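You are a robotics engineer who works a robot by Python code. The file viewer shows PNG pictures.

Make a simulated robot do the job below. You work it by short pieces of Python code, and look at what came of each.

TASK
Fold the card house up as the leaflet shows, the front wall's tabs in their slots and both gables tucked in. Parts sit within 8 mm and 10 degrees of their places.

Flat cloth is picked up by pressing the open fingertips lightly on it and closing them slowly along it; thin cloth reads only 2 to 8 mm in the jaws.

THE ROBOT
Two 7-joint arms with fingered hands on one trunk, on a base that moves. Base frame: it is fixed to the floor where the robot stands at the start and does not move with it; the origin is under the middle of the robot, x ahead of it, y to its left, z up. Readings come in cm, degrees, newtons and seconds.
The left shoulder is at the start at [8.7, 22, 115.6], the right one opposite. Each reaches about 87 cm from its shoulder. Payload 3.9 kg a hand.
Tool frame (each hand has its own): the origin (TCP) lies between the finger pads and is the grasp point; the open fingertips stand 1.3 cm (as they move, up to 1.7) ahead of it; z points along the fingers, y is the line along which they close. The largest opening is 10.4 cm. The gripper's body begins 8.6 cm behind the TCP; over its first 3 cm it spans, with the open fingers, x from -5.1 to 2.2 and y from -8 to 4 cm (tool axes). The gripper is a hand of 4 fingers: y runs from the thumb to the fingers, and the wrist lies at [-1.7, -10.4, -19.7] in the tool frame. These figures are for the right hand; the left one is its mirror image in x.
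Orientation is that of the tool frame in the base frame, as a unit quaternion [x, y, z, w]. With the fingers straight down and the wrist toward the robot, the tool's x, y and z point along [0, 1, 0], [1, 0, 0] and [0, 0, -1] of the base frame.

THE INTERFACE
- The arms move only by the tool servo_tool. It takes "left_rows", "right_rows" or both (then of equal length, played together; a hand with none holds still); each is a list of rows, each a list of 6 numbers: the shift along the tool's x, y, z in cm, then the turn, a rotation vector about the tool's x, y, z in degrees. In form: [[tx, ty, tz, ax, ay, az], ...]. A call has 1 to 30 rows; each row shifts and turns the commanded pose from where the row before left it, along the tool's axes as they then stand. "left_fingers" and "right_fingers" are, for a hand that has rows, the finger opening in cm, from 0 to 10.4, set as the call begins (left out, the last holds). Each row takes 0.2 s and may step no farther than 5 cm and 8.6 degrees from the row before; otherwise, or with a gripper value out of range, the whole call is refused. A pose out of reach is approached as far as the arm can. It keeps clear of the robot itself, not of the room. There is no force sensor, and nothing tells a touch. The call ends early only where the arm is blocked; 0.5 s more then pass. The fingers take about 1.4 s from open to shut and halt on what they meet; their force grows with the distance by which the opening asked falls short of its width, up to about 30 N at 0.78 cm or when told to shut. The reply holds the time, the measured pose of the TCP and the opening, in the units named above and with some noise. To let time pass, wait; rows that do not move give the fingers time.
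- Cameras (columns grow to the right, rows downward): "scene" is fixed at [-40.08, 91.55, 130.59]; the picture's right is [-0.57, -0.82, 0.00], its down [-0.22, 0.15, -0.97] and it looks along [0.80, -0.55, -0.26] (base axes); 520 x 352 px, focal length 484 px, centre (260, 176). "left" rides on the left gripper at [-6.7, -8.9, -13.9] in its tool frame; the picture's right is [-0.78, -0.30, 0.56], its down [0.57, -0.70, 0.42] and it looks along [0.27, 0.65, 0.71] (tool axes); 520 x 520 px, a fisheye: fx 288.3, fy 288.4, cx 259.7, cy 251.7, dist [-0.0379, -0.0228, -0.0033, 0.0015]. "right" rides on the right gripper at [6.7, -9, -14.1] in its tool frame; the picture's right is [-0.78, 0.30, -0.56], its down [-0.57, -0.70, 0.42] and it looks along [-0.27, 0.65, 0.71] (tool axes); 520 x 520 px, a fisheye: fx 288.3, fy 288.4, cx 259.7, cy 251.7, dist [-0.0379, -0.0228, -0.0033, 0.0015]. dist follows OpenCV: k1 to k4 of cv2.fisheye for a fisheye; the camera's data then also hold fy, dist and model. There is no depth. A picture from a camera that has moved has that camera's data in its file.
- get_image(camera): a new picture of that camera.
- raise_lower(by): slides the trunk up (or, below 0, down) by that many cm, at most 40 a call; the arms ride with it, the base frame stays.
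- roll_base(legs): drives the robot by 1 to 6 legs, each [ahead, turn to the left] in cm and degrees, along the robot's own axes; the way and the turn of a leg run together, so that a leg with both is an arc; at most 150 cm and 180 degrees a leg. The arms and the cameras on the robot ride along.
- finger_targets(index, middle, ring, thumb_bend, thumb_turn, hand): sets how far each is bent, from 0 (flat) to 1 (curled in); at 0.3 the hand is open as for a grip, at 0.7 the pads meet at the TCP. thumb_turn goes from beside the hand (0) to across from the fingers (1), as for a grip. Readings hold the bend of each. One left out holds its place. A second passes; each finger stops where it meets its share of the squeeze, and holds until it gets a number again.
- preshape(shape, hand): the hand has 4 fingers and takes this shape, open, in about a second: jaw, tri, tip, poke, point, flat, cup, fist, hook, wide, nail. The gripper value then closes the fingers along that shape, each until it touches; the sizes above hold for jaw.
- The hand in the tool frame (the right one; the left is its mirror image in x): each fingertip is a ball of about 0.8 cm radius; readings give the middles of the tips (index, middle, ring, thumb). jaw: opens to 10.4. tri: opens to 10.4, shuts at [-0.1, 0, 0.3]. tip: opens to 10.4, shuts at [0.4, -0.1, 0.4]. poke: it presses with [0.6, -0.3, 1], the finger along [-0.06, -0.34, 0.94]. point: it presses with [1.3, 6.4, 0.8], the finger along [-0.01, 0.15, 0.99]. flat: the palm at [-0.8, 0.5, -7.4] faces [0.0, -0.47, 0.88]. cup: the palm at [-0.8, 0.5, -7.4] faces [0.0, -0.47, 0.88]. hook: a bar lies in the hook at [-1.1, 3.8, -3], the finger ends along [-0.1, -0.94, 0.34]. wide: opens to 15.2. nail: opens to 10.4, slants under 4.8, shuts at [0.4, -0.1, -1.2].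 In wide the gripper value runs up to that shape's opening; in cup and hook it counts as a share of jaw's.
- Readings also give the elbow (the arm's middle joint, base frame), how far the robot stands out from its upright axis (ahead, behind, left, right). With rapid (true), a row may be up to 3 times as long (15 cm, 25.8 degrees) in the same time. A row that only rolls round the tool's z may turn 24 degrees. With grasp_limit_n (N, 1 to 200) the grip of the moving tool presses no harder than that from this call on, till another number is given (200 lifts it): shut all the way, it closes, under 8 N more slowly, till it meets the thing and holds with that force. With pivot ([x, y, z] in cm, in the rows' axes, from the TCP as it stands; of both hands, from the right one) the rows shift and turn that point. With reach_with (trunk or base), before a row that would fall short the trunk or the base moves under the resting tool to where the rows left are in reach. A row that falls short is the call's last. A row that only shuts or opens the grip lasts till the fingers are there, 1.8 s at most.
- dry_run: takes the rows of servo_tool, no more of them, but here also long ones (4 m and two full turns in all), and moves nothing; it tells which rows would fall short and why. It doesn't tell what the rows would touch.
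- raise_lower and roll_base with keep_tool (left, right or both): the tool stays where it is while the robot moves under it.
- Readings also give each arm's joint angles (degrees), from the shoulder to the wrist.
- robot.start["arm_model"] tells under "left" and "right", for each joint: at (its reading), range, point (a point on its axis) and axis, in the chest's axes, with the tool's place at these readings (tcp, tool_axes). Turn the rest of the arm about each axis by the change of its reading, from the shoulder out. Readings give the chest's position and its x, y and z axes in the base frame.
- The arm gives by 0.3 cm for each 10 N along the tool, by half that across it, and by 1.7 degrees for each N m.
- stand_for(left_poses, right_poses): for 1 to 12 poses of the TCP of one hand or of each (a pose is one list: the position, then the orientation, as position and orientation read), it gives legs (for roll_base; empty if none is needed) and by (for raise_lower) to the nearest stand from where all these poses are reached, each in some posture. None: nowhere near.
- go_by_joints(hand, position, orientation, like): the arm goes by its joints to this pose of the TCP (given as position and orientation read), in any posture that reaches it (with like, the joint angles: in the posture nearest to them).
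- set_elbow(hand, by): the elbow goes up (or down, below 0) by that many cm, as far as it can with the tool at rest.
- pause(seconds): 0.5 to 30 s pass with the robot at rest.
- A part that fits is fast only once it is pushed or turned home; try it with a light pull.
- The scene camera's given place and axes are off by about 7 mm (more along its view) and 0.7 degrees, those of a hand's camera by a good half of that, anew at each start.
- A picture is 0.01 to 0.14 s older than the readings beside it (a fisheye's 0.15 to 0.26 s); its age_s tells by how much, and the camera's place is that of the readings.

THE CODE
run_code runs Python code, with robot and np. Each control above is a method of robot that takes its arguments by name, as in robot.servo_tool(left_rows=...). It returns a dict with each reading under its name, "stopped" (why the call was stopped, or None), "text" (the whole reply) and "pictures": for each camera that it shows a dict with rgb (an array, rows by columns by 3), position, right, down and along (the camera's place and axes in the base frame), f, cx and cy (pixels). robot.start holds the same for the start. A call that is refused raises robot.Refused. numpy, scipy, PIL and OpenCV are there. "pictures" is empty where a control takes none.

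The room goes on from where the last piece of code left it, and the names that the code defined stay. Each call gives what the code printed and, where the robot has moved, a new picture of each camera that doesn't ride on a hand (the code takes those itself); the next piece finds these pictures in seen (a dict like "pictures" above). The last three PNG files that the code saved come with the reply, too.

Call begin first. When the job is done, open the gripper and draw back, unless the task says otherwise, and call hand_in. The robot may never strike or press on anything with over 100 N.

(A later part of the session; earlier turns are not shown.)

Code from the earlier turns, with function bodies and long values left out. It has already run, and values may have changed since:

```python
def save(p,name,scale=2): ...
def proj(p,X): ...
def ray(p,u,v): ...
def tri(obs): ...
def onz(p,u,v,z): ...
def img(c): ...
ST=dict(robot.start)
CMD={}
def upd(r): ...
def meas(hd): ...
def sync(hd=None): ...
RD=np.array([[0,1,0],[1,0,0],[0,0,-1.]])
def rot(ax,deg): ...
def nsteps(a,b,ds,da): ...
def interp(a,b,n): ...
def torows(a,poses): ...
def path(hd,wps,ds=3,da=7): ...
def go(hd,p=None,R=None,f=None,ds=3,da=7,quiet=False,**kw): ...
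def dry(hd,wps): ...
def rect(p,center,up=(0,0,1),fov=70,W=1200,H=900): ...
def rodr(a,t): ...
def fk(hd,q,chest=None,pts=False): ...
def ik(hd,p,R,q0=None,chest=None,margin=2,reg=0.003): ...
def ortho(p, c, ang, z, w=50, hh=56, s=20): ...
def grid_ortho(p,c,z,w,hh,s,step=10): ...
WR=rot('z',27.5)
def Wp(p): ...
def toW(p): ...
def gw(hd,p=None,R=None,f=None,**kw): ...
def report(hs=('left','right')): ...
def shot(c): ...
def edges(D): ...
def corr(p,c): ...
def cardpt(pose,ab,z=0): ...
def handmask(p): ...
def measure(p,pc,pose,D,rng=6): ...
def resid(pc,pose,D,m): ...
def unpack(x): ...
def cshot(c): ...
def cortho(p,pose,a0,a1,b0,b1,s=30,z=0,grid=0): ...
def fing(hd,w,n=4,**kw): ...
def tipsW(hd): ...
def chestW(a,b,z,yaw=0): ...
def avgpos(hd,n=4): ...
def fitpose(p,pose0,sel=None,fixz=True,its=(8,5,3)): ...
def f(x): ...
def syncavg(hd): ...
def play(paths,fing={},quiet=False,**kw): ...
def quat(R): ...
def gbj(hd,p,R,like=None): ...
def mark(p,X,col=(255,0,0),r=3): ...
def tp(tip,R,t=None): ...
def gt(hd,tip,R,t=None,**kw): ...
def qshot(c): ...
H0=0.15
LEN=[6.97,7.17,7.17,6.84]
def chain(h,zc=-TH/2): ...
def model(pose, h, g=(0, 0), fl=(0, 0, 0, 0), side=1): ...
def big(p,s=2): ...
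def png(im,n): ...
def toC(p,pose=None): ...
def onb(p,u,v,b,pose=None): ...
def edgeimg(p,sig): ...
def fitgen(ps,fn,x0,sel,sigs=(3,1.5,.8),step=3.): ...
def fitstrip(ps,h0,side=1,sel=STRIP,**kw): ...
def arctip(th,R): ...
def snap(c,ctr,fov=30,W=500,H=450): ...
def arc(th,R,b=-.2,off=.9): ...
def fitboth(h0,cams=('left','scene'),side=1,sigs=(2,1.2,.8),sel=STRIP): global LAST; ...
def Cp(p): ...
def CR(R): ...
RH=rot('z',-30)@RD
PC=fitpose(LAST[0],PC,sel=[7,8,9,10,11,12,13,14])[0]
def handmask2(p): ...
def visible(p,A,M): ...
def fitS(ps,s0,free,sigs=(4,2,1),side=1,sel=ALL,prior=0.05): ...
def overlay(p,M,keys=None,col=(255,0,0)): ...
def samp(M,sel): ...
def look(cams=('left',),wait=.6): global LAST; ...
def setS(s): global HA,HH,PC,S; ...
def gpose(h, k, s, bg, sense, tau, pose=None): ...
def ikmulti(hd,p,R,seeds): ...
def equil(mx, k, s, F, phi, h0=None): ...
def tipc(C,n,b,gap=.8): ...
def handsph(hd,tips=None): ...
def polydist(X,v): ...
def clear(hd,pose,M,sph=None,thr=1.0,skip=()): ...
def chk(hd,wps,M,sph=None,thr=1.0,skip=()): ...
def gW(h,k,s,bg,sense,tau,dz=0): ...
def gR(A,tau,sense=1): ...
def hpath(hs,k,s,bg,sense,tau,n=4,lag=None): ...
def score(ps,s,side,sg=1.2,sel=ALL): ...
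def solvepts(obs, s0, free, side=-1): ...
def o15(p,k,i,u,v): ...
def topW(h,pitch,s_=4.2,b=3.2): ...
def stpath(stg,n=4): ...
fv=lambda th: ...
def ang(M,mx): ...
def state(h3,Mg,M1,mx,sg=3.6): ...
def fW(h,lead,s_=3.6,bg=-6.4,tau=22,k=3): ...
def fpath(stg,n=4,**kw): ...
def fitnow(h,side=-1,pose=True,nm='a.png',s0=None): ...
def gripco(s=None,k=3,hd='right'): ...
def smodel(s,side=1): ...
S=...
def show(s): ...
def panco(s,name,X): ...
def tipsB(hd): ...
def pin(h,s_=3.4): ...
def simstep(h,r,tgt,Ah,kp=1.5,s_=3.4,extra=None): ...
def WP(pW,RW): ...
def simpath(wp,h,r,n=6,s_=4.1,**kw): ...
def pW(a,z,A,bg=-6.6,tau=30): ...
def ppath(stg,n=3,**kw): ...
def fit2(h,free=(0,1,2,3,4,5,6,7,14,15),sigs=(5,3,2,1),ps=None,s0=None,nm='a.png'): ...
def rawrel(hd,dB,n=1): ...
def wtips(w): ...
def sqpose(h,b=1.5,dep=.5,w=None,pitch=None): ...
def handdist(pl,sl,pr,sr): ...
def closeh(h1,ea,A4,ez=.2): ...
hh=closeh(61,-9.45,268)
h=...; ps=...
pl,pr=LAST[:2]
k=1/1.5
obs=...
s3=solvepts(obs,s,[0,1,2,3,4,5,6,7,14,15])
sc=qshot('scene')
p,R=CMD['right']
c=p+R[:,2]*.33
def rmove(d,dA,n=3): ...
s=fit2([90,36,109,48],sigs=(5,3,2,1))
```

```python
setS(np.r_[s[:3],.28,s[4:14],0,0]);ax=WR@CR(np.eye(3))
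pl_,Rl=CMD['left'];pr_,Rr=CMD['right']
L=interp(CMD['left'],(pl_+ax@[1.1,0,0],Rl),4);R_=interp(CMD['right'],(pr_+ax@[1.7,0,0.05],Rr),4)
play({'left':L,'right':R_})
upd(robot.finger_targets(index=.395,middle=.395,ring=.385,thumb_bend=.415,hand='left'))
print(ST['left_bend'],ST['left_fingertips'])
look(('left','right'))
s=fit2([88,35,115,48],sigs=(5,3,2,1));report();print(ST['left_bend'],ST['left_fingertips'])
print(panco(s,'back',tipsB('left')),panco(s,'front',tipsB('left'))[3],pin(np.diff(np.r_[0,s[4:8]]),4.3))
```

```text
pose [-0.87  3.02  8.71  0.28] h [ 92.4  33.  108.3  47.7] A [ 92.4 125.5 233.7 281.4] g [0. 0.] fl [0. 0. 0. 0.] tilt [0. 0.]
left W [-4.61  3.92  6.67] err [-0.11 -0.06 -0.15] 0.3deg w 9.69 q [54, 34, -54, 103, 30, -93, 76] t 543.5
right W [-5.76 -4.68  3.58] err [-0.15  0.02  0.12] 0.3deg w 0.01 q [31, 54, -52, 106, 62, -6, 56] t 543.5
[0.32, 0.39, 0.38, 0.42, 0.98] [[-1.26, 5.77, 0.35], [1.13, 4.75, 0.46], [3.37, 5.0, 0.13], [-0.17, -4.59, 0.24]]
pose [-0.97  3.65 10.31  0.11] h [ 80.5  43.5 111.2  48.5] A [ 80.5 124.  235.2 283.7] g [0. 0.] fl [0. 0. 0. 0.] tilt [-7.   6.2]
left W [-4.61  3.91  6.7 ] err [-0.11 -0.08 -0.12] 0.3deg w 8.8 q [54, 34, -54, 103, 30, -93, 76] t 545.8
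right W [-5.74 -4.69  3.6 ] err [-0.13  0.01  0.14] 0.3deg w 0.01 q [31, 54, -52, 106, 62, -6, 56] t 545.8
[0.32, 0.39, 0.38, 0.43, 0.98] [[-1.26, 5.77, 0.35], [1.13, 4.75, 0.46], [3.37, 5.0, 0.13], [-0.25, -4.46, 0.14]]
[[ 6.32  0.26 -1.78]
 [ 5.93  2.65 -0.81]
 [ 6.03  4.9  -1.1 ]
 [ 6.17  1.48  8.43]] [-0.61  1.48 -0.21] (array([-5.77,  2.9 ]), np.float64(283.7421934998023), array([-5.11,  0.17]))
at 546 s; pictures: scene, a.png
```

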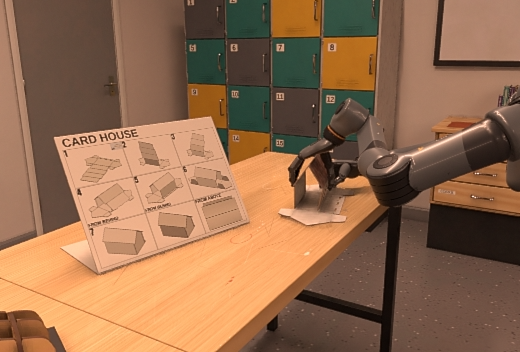

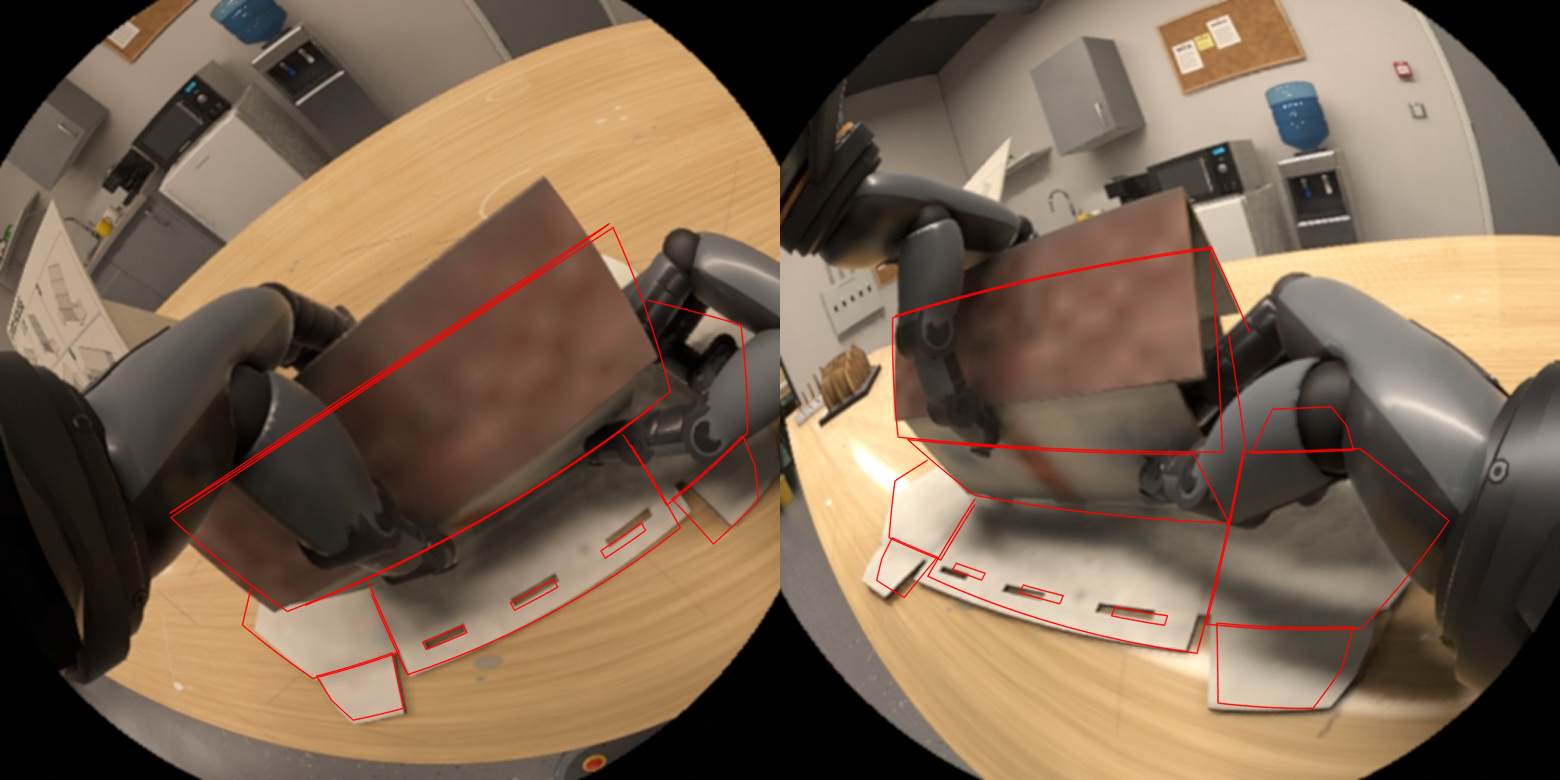

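```python
pl,pr=LAST[:2];k=1/1.5
obs=[(pl,'roof2',0,166*k,509*k),(pl,'roof2',1,275*k,611*k),(pl,'roof2',2,657*k,357*k),(pl,'roof2',3,544*k,177*k),(pl,'floor',3,410*k,675*k),(pl,'floor',2,689*k,511*k),
     (pl,'flapLf',1,405*k,714*k),(pl,'flapLf',2,353*k,722*k),
     (pr,'roof2',1,(896-780)*k,420*k),(pr,'roof2',2,(1204-780)*k,377*k),(pr,'roof2',3,(1186-780)*k,187*k),(pr,'roof1',3,(1238-780)*k,312*k),
     (pr,'flapRf',1,(1209-780)*k,710*k),(pr,'flapRf',2,(1331-780)*k,707*k),(pr,'flapLf',1,(886-780)*k,598*k),(pr,'floor',2,(1188-780)*k,651*k)]
s0=S.copy();s0[4:8]=np.cumsum([85,35,119,45])
s3=solvepts(obs,s0,[0,1,2,3,4,5,6,7,14,15]);show(s3)
s4=fitS([pl,pr],s3,[0,1,2,3,4,5,6,7,14,15],sigs=(1.5,1),side=-1);show(s4)
png(np.hstack([overlay(big(p,1.5),smodel(s4,-1)) for p in (pl,pr)]),'a.png')
print(panco(s4,'back',tipsB('left')),panco(s4,'front',tipsB('left'))[3],pin(np.diff(np.r_[0,s4[4:8]]),4.3))
```

```text
rms 3.84
pose [-1.43  3.07 10.59  0.11] h [ 80.3  38.1 112.9  52.7] A [ 80.3 118.3 231.3 284. ] g [0. 0.] fl [0. 0. 0. 0.] tilt [ 0.3 -0.1]
pose [-1.86  3.35 11.52  0.4 ] h [ 74.   44.3 110.7  50.7] A [ 74.  118.3 229.  279.7] g [0. 0.] fl [0. 0. 0. 0.] tilt [-0.1  1.7]
[[ 6.55 -0.13 -1.25]
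 [ 6.14  2.29 -0.37]
 [ 6.48  4.53 -0.59]
 [ 4.14  1.14  8.66]] [ 1.05  1.14 -1.2 ] (array([-5.31,  3.52]), np.float64(279.71649450491367), array([-4.83,  0.75]))
at 546 s; pictures: a.png
```

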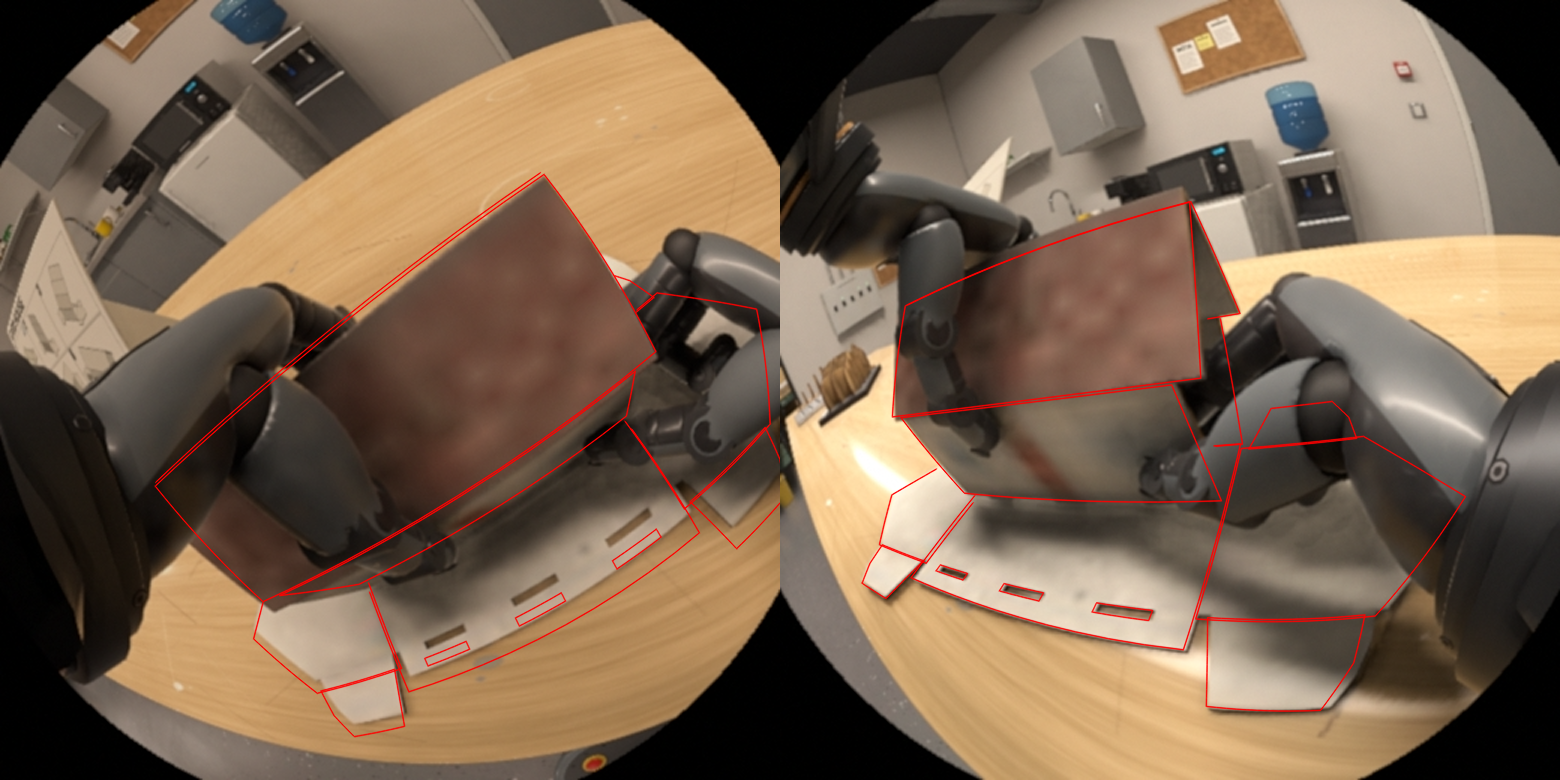

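```python
look(('left','right'),wait=1.5)
print(ST['left_bend'],ST['left_fingertips']);report()
s4=fitS(LAST,s3,[0,1,2,3,4,5,6,7,14,15],sigs=(3,2,1),side=-1);show(s4)
png(np.hstack([overlay(big(p,1.5),smodel(s4,-1)) for p in LAST]),'a.png')
print(panco(s4,'back',tipsB('left')),panco(s4,'front',tipsB('left'))[3],pin(np.diff(np.r_[0,s4[4:8]]),4.3))
```

```text
[0.32, 0.38, 0.38, 0.4, 0.98] [[-1.26, 5.77, 0.35], [1.13, 4.78, 0.42], [3.4, 4.88, 0.06], [-0.24, -4.82, 0.26]]
left W [-4.66  3.93  6.86] err [-0.17 -0.06  0.04] 0.3deg w 9.2 q [54, 34, -54, 103, 30, -93, 76] t 548.0
right W [-5.77 -4.69  3.62] err [-0.15  0.01  0.16] 0.3deg w 0.01 q [31, 54, -52, 106, 62, -6, 56] t 548.0
pose [-1.44  3.13 12.32  1.07] h [ 76.8  41.5 113.9  44.1] A [ 76.8 118.3 232.2 276.4] g [0. 0.] fl [0. 0. 0. 0.] tilt [-5.1 -0.1]
[[ 5.73 -0.01 -1.79]
 [ 5.57  2.42 -0.9 ]
 [ 5.96  4.68 -1.03]
 [ 4.56  1.39  8.7 ]] [ 0.85  1.39 -1.33] (array([-5.57,  3.3 ]), np.float64(276.3599482398637), array([-5.26,  0.51]))
at 548 s; pictures: scene, a.png
```

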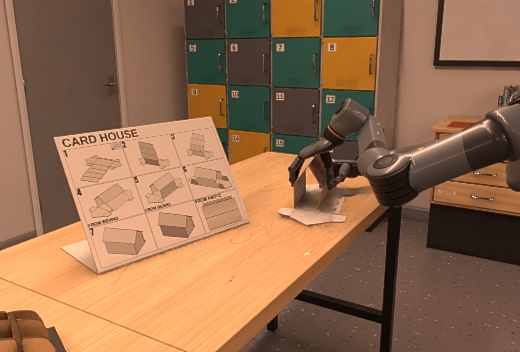

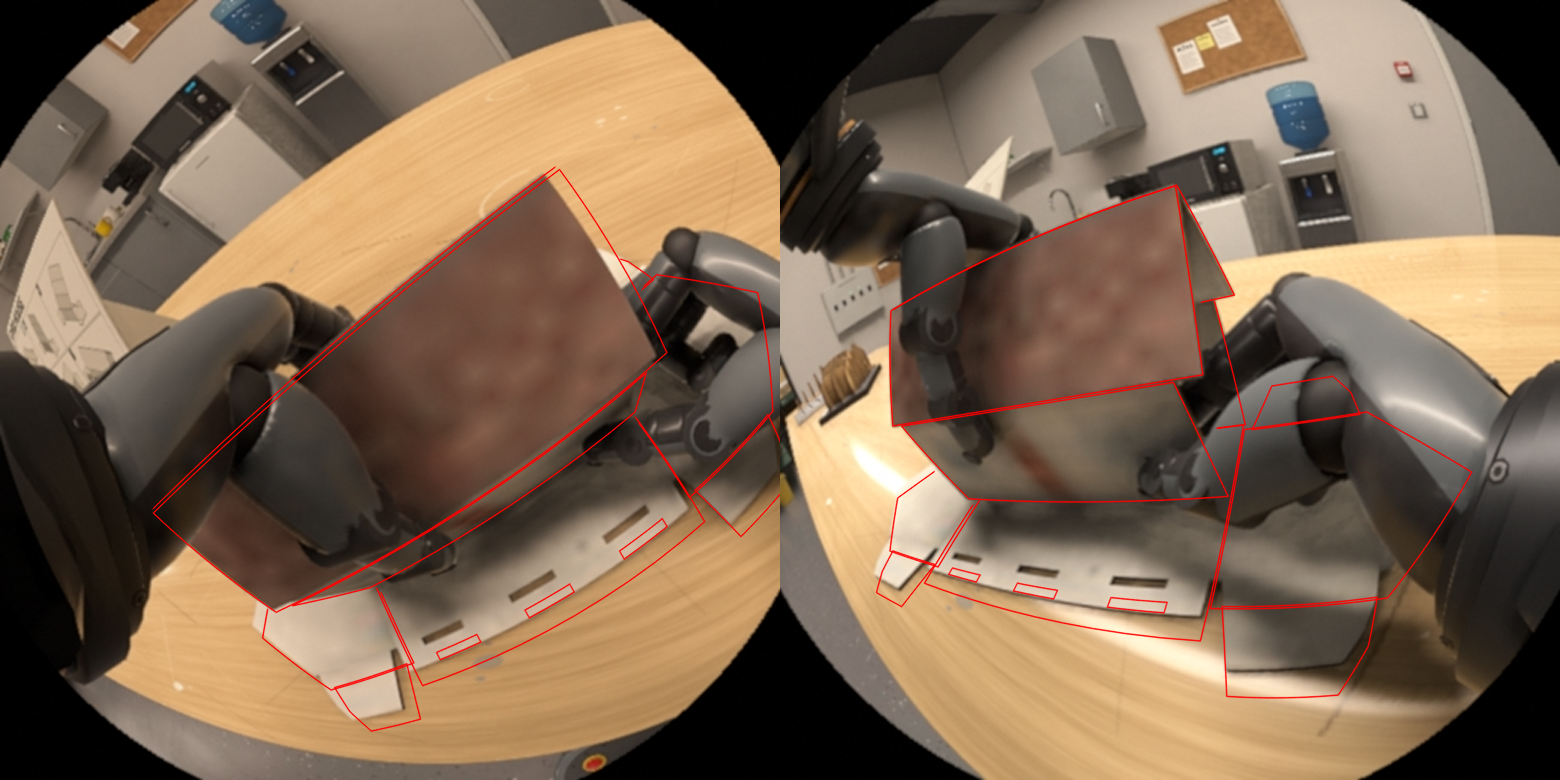

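```python
setS(np.r_[[-1.2,3.1,10.5],.28,S[4:14],0,0]);ax=WR@CR(np.eye(3))
def both(dl,dr,dA,n=4):
    pl_,Rl=CMD['left'];p,R=CMD['right'];c=p+R[:,2]*.33;R2=rot(ax[:,1],-dA)@R
    play({'left':interp(CMD['left'],(pl_+ax@np.array(dl,float),Rl),n),'right':interp(CMD['right'],(c+ax@np.array(dr,float)-R2[:,2]*.33,R2),n)})
upd(robot.finger_targets(index=.30,middle=.33,ring=.32,thumb_bend=.35,hand='left'));print(ST['left_bend'],ST['left_fingertips'])
both([-.8,0,0],[-2,0,.2],-6)
upd(robot.finger_targets(index=.26,middle=.27,ring=.27,thumb_bend=.28,hand='left'));print(ST['left_bend'],ST['left_fingertips'])
both([-.7,0,0],[-2,0,.2],-6)
upd(robot.finger_targets(index=.18,middle=.18,ring=.18,thumb_bend=.18,hand='left'));print(ST['left_bend'],ST['left_fingertips'])
both([-.5,0,0],[-1.5,0,.1],-5)
fing('left',15.2,4)
look(('left','right'))
s=fit2([87,48,78,49],sigs=(7,4,2,1));report();print(pin(np.diff(np.r_[0,s[4:8]]),4.3))
```

```text
pose [-1.2   3.1  10.5   0.28] h [ 92.4  33.  108.3  47.7] A [ 92.4 125.5 233.7 281.4] g [0. 0.] fl [0. 0. 0. 0.] tilt [0. 0.]
[0.33, 0.33, 0.32, 0.36, 0.98] [[-1.19, 5.8, 0.31], [1.1, 5.58, 0.34], [3.52, 5.69, -0.05], [-0.01, -5.35, 0.29]]
left W [-5.41  3.77  6.9 ] err [-0.12 -0.07  0.08] 0.3deg w 10.06 q [54, 35, -54, 105, 30, -94, 76] t 550.8
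right W [-7.81 -5.08  3.91] err [-0.25 -0.02  0.24] 0.2deg w 0.01 q [28, 56, -48, 110, 61, -13, 61] t 550.8
[0.26, 0.27, 0.27, 0.27, 0.98] [[-1.28, 6.5, -0.03], [1.07, 6.49, 0.37], [3.51, 6.4, -0.07], [0.01, -6.23, 0.08]]
left W [-5.97  3.61  6.67] err [ 0.01 -0.1  -0.15] 0.4deg w 11.22 q [53, 35, -54, 106, 29, -95, 77] t 553.4
right W [-9.61 -5.31  4.03] err [-0.1   0.11  0.16] 0.4deg w 0.01 q [28, 60, -48, 115, 61, -18, 67] t 553.4
[0.18, 0.18, 0.18, 0.14, 0.98] [[-1.43, 7.41, -0.51], [1.04, 7.97, -0.1], [3.57, 7.51, -0.68], [0.06, -6.99, -0.32]]
left W [-6.61  3.63  6.69] err [-0.14  0.01 -0.13] 0.4deg w 13.02 q [53, 35, -54, 107, 29, -96, 77] t 555.6
right W [-11.21  -5.57   4.14] err [-0.24  0.12  0.17] 0.2deg w 0.01 q [28, 62, -48, 118, 64, -22, 69] t 555.6
pose [-1.65  2.95  9.71  0.78] h [87.9 43.6 86.6 41.9] A [ 87.9 131.5 218.1 260. ] g [0. 0.] fl [0. 0. 0. 0.] tilt [-1.1  0.3]
left W [-6.61  3.63  6.7 ] err [-0.14  0.01 -0.12] 0.4deg w 15.11 q [53, 35, -54, 107, 29, -96, 77] t 557.9
right W [-11.2   -5.58   4.13] err [-0.23  0.12  0.16] 0.2deg w 0.01 q [28, 62, -48, 118, 64, -22, 69] t 557.9
(array([-10.74,   3.83]), np.float64(259.95764865739875), array([-11.23,   1.06]))
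at 558 s; pictures: scene, a.png
```

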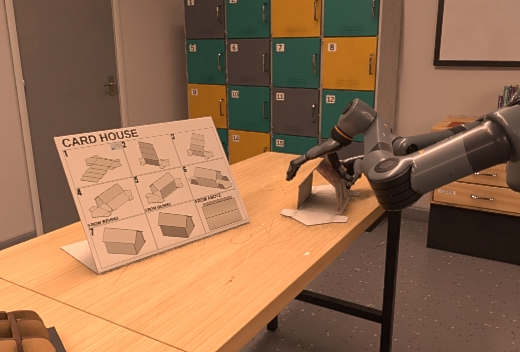

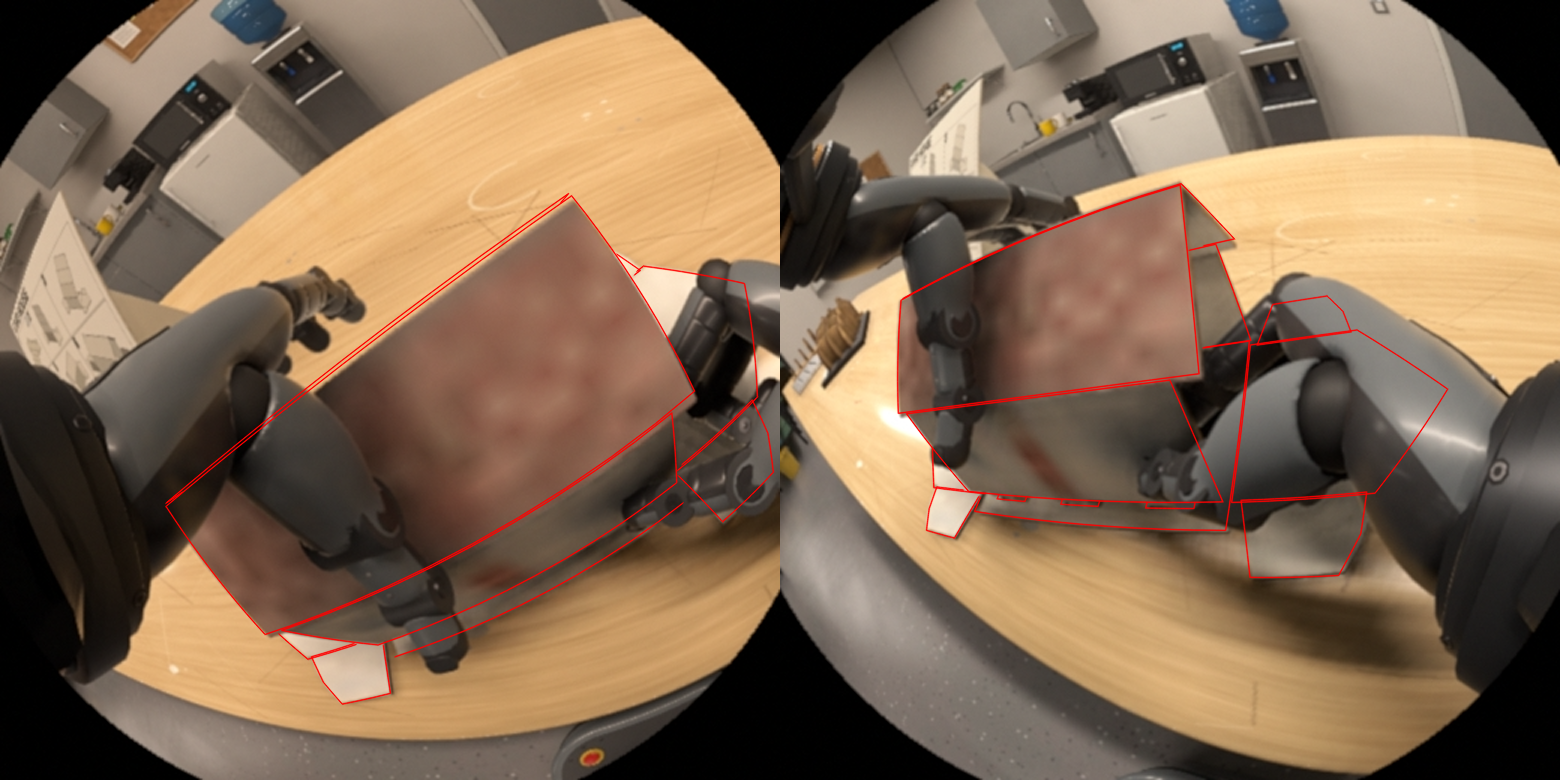

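```python
setS(np.r_[s[:3],.28,s[4:14],0,0])
p,R=CMD['left']
wps=[(p+[0,0,9],R),WP(Cp([-5.5,14,17]),CR(RD)),WP(Cp([-5.8,17,9]),CR(RH))]
chk('left',wps[:2],smodel(S,0),thr=1.2)
play({'left':path('left',wps[:2])})
upd(robot.preshape(shape='jaw',hand='left'));fing('left',3.5,3)
chk('left',wps[2:]+[WP(Cp([-5.8,15.3,2.5]),CR(RH))],smodel(S,0),thr=1.2)
play({'left':path('left',wps[2:]+[WP(Cp([-5.8,15.3,3.5]),CR(RH))])})
look(('left','right'))
s=fit2([88,44,86,42],sigs=(4,2,1));report();print(pin(np.diff(np.r_[0,s[4:8]]),4.3))
```

```text
pose [-1.65  2.95  9.71  0.28] h [87.9 43.6 86.6 41.9] A [ 87.9 131.5 218.1 260. ] g [0. 0.] fl [0. 0. 0. 0.] tilt [0. 0.]
clear {} ikerr 0.0 [  46.   52.  -34.  124.   41. -102.   67.]
left W [-9.63 15.88 16.98] err [-0.19  0.06 -0.02] 0.1deg w 15.11 q [46, 53, -34, 124, 42, -102, 67] t 560.0
clear {'indextip-gableL': 1.2, 'middletip-gableL': 1.0, 'thumbtip-gableL': 1.1} ikerr 0.0 [ 26.  56. -34. 121.  41. -69.  35.]
left W [-9.91 17.09  3.6 ] err [0.04 0.03 0.1 ] 0.4deg w 3.48 q [27, 57, -34, 122, 43, -70, 36] t 565.0
pose [-1.81  2.96 10.2   0.81] h [90.9 39.9 90.5 37. ] A [ 90.9 130.8 221.2 258.3] g [0. 0.] fl [0. 0. 0. 0.] tilt [-0.9  0.1]
left W [-9.91 17.1   3.61] err [0.04 0.04 0.11] 0.4deg w 3.48 q [27, 57, -34, 122, 43, -70, 36] t 565.6
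right W [-11.15  -5.72   4.24] err [-0.18 -0.02  0.27] 0.2deg w 0.01 q [28, 62, -48, 118, 64, -22, 69] t 565.6
(array([-10.9 ,   3.61]), np.float64(258.2726658002145), array([-11.48,   0.86]))
at 566 s; pictures: scene, a.png
```

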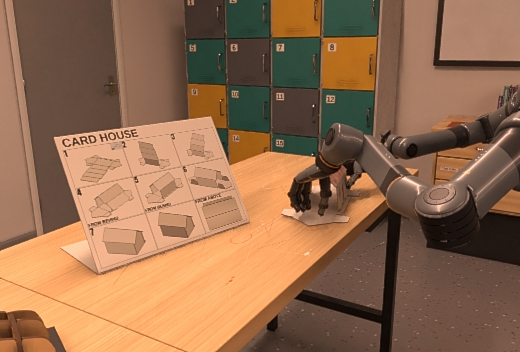

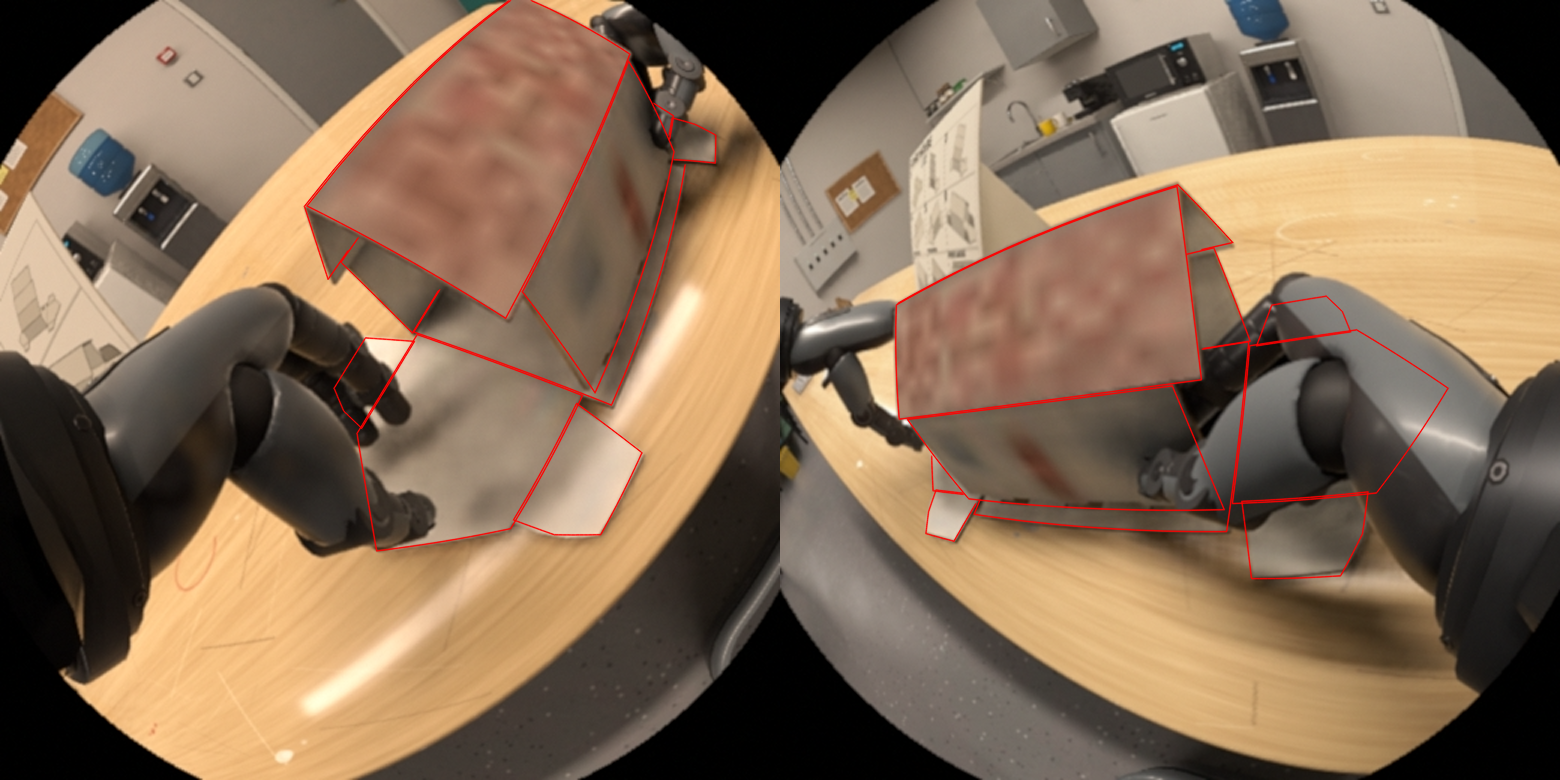

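```python
setS(np.r_[s[:3],.28,s[4:14],0,0])
gw('left',[-7,19,9],RH)
# rigid move of the card from PC to the target pose
def carry(hd,tgt,dz=0):
    p,R=CMD[hd];Q=rot('z',tgt[2]-PC[2]);o=Wp([PC[0],PC[1],0]);o2=Wp([tgt[0],tgt[1],0])
    return (o2+Q@(p-o)+[0,0,dz],Q@R)
p,R=CMD['right'];tg=carry('right',[-.5,-1.5,0])
play({'right':path('right',[(p+[0,0,.7],R),(tg[0]+[0,0,.7],tg[1]),(tg[0]+[0,0,-.1],tg[1])],ds=.6,da=2)})
S[:3]=[-.5,-1.5,0];setS(S)
gw('left',Cp([-5.8,15.3,3.5]),CR(RH))
look(('left','right'))
s=fit2([90,41,88,40],sigs=(6,4,2,1));report();print(pin(np.diff(np.r_[0,s[4:8]]),4.3))
```

```text
pose [-1.81  2.96 10.2   0.28] h [90.9 39.9 90.5 37. ] A [ 90.9 130.8 221.2 258.3] g [0. 0.] fl [0. 0. 0. 0.] tilt [0. 0.]
left W [-6.95 19.1   9.04] err [0.05 0.1  0.04] 0.3deg w 3.48 q [34, 60, -29, 116, 60, -70, 20] t 566.6
right W [-11.23  -8.35   4.09] err [-0.18  0.05  0.22] 0.2deg w 0.01 q [15, 58, -38, 121, 42, -27, 85] t 569.0
pose [-0.5  -1.5   0.    0.28] h [90.9 39.9 90.5 37. ] A [ 90.9 130.8 221.2 258.3] g [0. 0.] fl [0. 0. 0. 0.] tilt [0. 0.]
left W [-6.26 13.8   3.64] err [0.04 0.   0.14] 0.3deg w 3.48 q [35, 52, -38, 112, 49, -67, 24] t 570.2
pose [-0.98 -1.38 -2.16  0.38] h [90.1 63.2 58.8 59.3] A [ 90.1 153.2 212.1 271.3] g [0. 0.] fl [0. 0. 0. 0.] tilt [-2.9  2.2]
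left W [-6.27 13.82  3.65] err [0.03 0.02 0.15] 0.3deg w 3.48 q [35, 52, -38, 112, 49, -67, 24] t 570.8
right W [-11.25  -8.33   4.1 ] err [-0.2   0.06  0.23] 0.2deg w 0.01 q [15, 58, -38, 121, 42, -27, 85] t 570.8
(array([-12.24,   2.24]), np.float64(271.34367083033965), array([-12.17,  -0.57]))
at 571 s; pictures: scene, a.png
```

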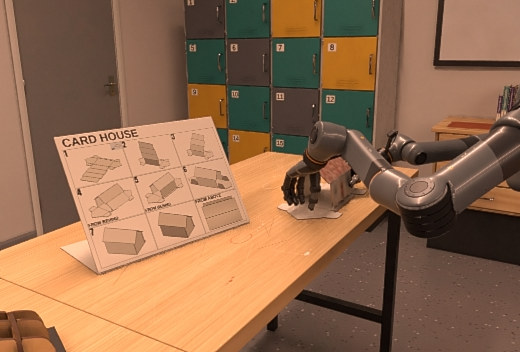

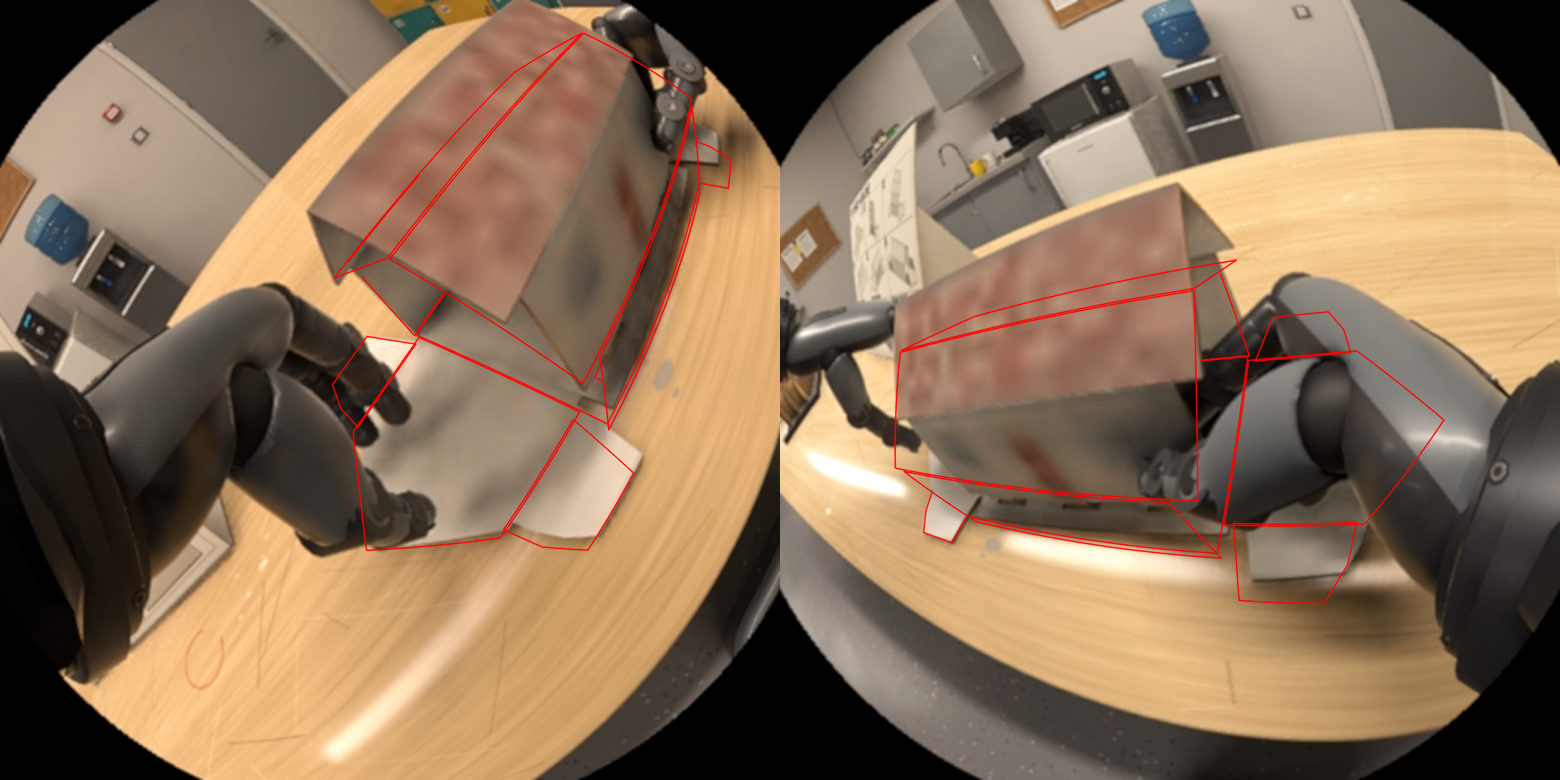

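```python
s0=S.copy();s0[3]=.65
s=fit2([89,42,88,42],sigs=(2,1.5,1),s0=s0);print(pin(np.diff(np.r_[0,s[4:8]]),4.3))
```

```text
pose [-0.61 -1.54  0.17  0.61] h [91.2 40.5 89.6 41.4] A [ 91.2 131.6 221.2 262.6] g [0. 0.] fl [0. 0. 0. 0.] tilt [ 0.2 -0. ]
(array([-10.7 ,   3.49]), np.float64(262.60485237087346), array([-11.07,   0.71]))
at 571 s; pictures: a.png
```

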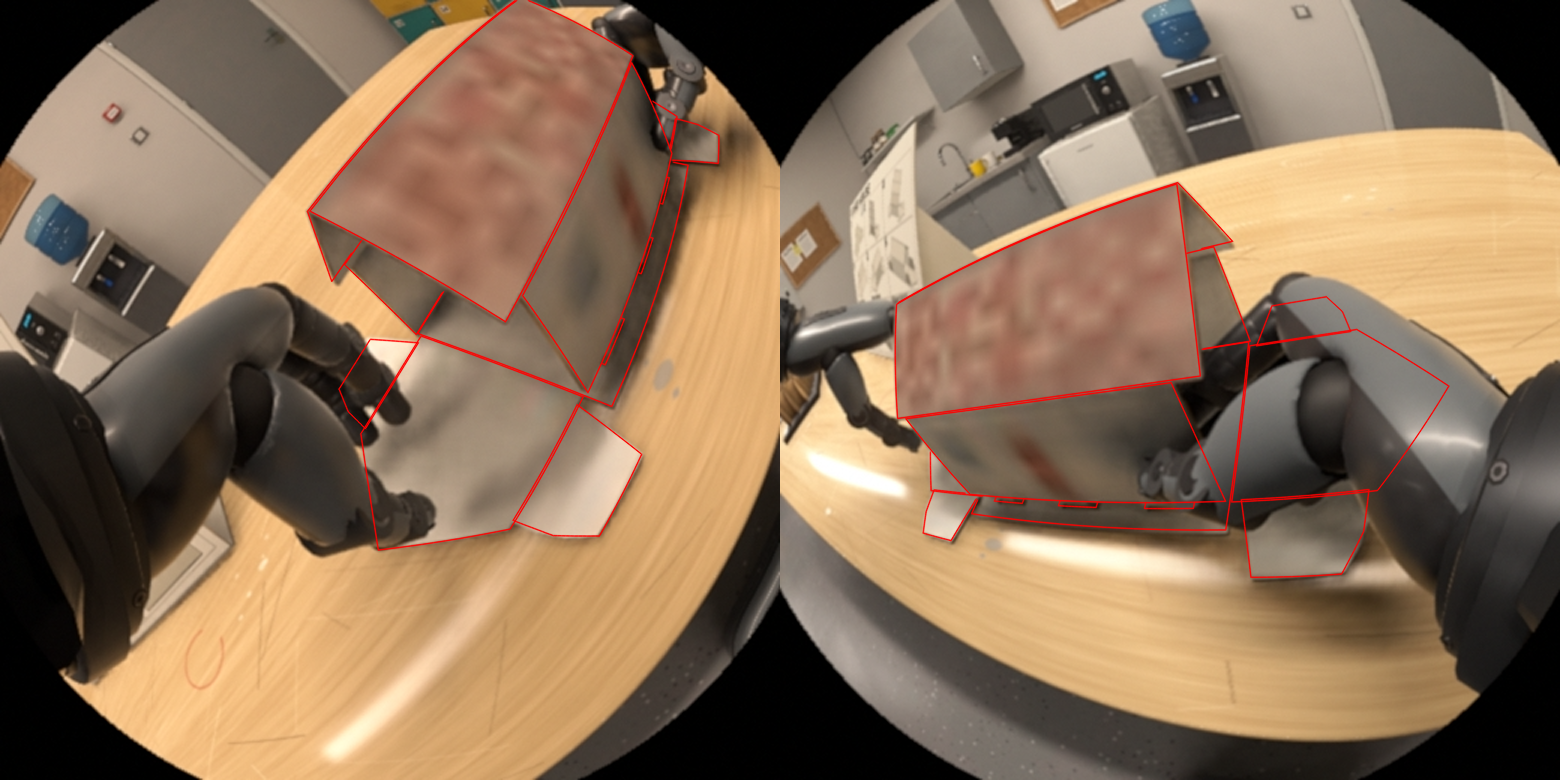

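```python
setS(np.r_[s[:3],.28,s[4:14],0,0])
p,R=CMD['right'];play({'right':path('right',[(p+[0,0,-.3],R)])})
gw('left',Cp([-5.8,15.3,2.3]),CR(RH),ds=1)
gw('left',Cp([-5.8,15.3,1.0]),CR(RH),ds=.4)
look(('left','right'))
s=fit2([90,41,89,42],sigs=(2,1.5,1),free=(0,1,2,4,5,6,7));print(pin(np.diff(np.r_[0,s[4:8]]),4.3));report()
def zoom(p,c,fov,nm=None,s_=None,W=900,H=700):
    r=rect(p,Wp(Cp(c)),fov=fov,W=W,H=H);im=r['rgb'] if s_ is None else overlay(r,smodel(s_,-1))
    if nm: png(im,nm)
    return im
png(np.hstack([zoom(LAST[0],[-10.9,4,.6],30),zoom(LAST[1],[-10.9,0,.6],40)]),'b.png')
```

```text
pose [-0.61 -1.54  0.17  0.28] h [91.2 40.5 89.6 41.4] A [ 91.2 131.6 221.2 262.6] g [0. 0.] fl [0. 0. 0. 0.] tilt [0. 0.]
right W [-11.19  -8.28   3.7 ] err [-0.14  0.11  0.13] 0.2deg w 0.01 q [15, 58, -38, 121, 42, -26, 84] t 571.2
left W [-6.3  13.74  2.36] err [ 0.16 -0.    0.06] 0.3deg w 3.48 q [34, 51, -39, 112, 48, -66, 24] t 572.1
left W [-6.46 13.76  1.55] err [0.   0.01 0.55] 0.1deg w 3.52 q [34, 51, -39, 111, 47, -65, 24] t 573.0
pose [-0.45 -1.43  0.09  0.28] h [90.2 41.4 88.1 41.6] A [ 90.2 131.5 219.6 261.2] g [0. 0.] fl [0. 0. 0. 0.] tilt [0. 0.]
(array([-10.81,   3.66]), np.float64(261.2080362343473), array([-11.24,   0.89]))
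left W [-6.46 13.77  1.54] err [-0.    0.03  0.54] 0.1deg w 3.58 q [34, 51, -39, 111, 47, -65, 24] t 573.6
right W [-11.39  -8.35   3.74] err [-0.34  0.04  0.17] 0.2deg w 0.01 q [15, 57, -38, 121, 42, -26, 84] t 573.6
at 574 s; pictures: scene, a.png, b.png
```

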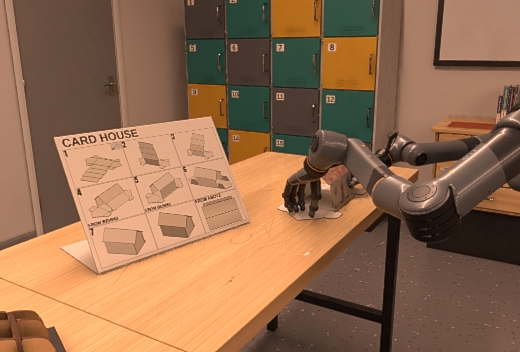

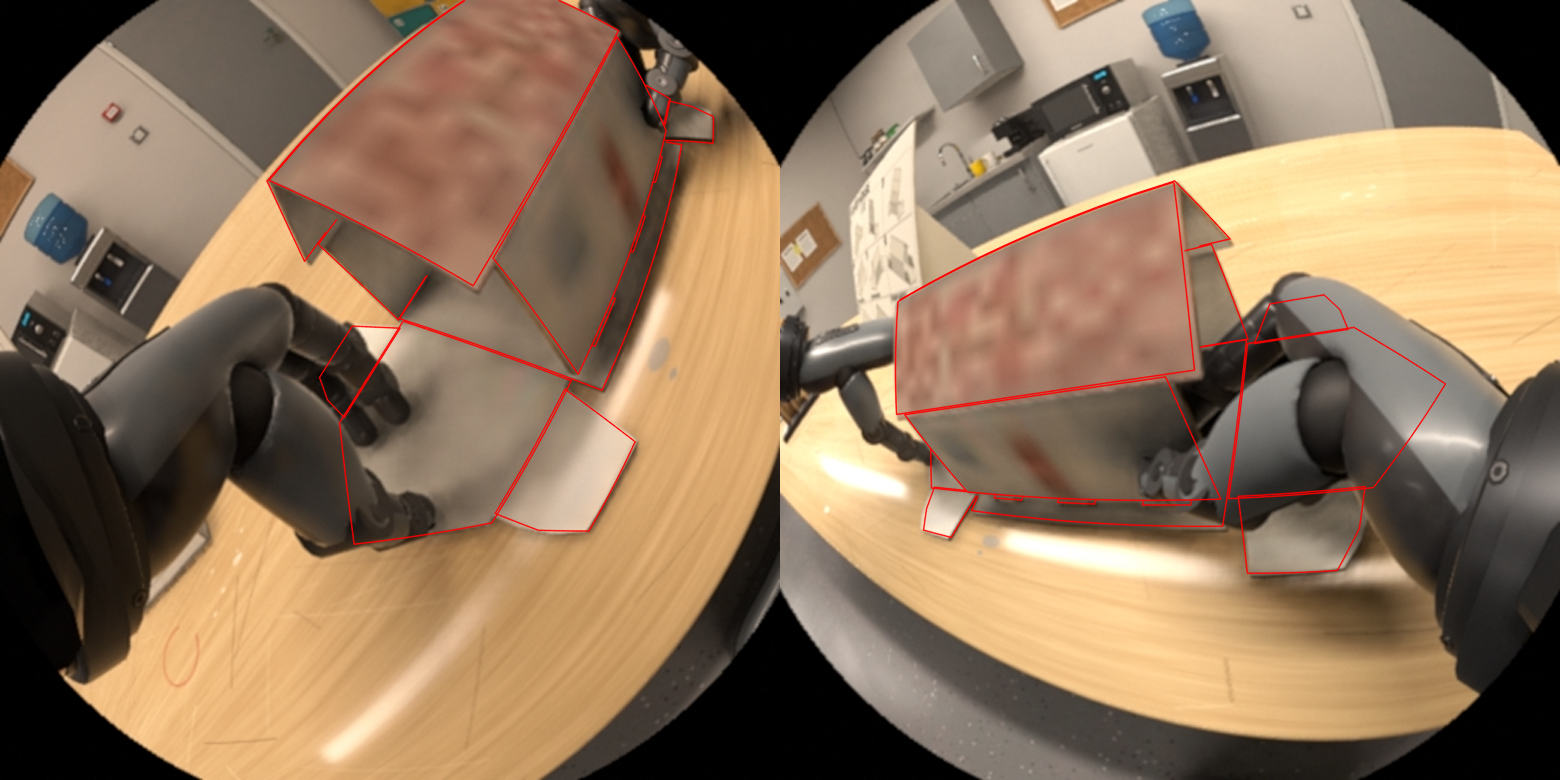

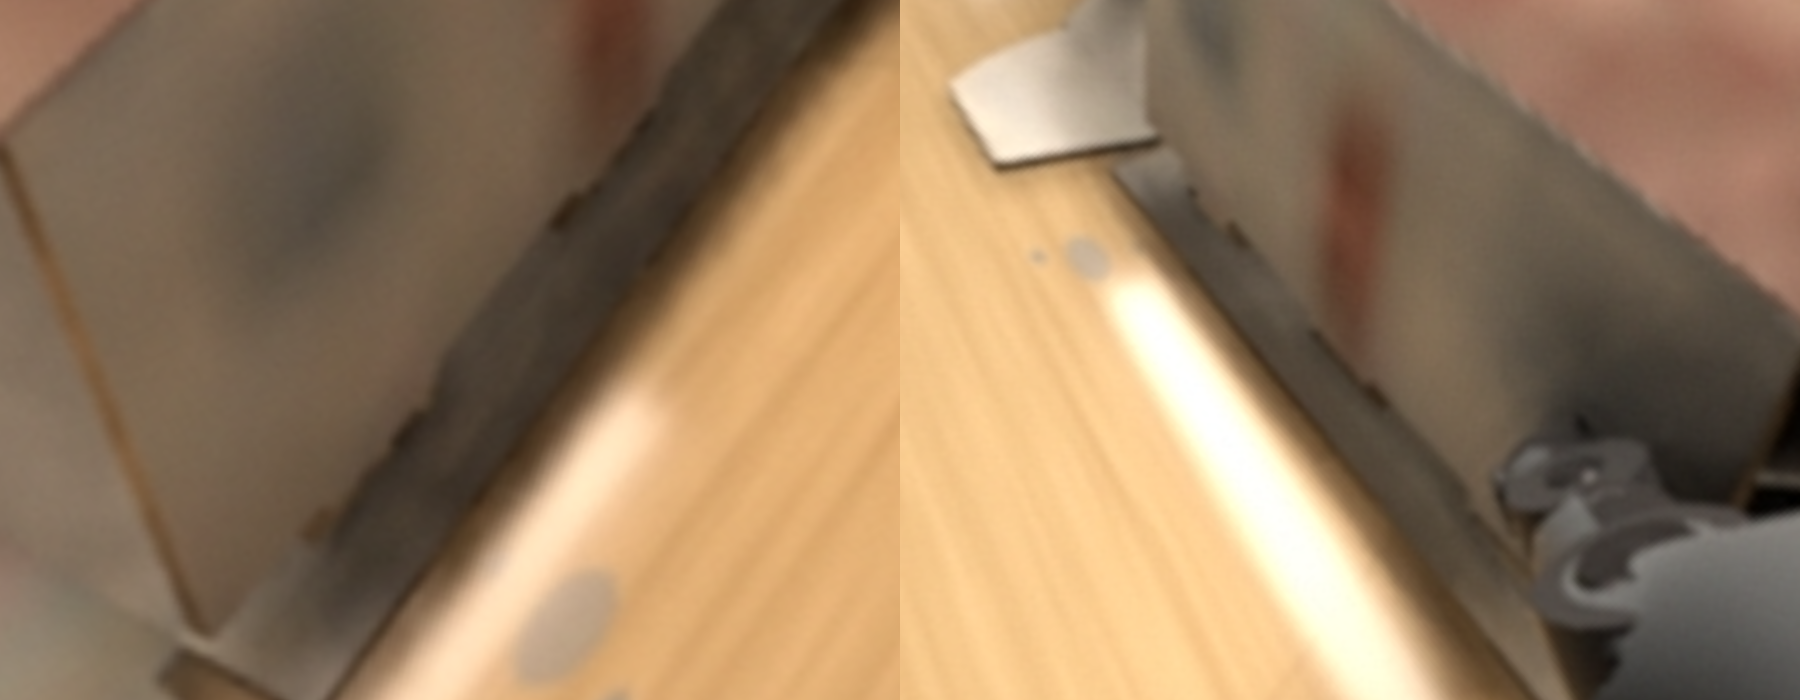

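```python
setS(np.r_[s[:3],.28,s[4:14],0,0])
rmove([.1,0,-.4],6)
look(('left','right'))
s=fit2([90,44,86,47],sigs=(2,1.5,1),free=(0,1,2,4,5,6,7));print(pin(np.diff(np.r_[0,s[4:8]]),4.3));report()
png(np.hstack([zoom(LAST[0],[-10.9,4,.6],30),zoom(LAST[1],[-10.9,0,.6],40)]),'b.png')
```

```text
pose [-0.45 -1.43  0.09  0.28] h [90.2 41.4 88.1 41.6] A [ 90.2 131.5 219.6 261.2] g [0. 0.] fl [0. 0. 0. 0.] tilt [0. 0.]
right W [-11.1   -8.21   3.37] err [-0.13  0.18  0.2 ] 0.3deg w 0.01 q [11, 54, -37, 120, 35, -22, 82] t 575.1
pose [-0.43 -1.48 -0.08  0.28] h [96.7 36.3 90.5 46. ] A [ 96.7 133.  223.5 269.5] g [0. 0.] fl [0. 0. 0. 0.] tilt [0. 0.]
(array([-10.79,   3.08]), np.float64(269.4889307845467), array([-10.81,   0.27]))
left W [-6.3  13.63  1.57] err [ 0.16 -0.11  0.57] 0.2deg w 3.33 q [34, 51, -39, 111, 47, -65, 24] t 575.7
right W [-11.11  -8.21   3.38] err [-0.14  0.18  0.21] 0.3deg w 0.01 q [11, 54, -37, 120, 35, -22, 82] t 575.7
at 576 s; pictures: scene, a.png, b.png
```

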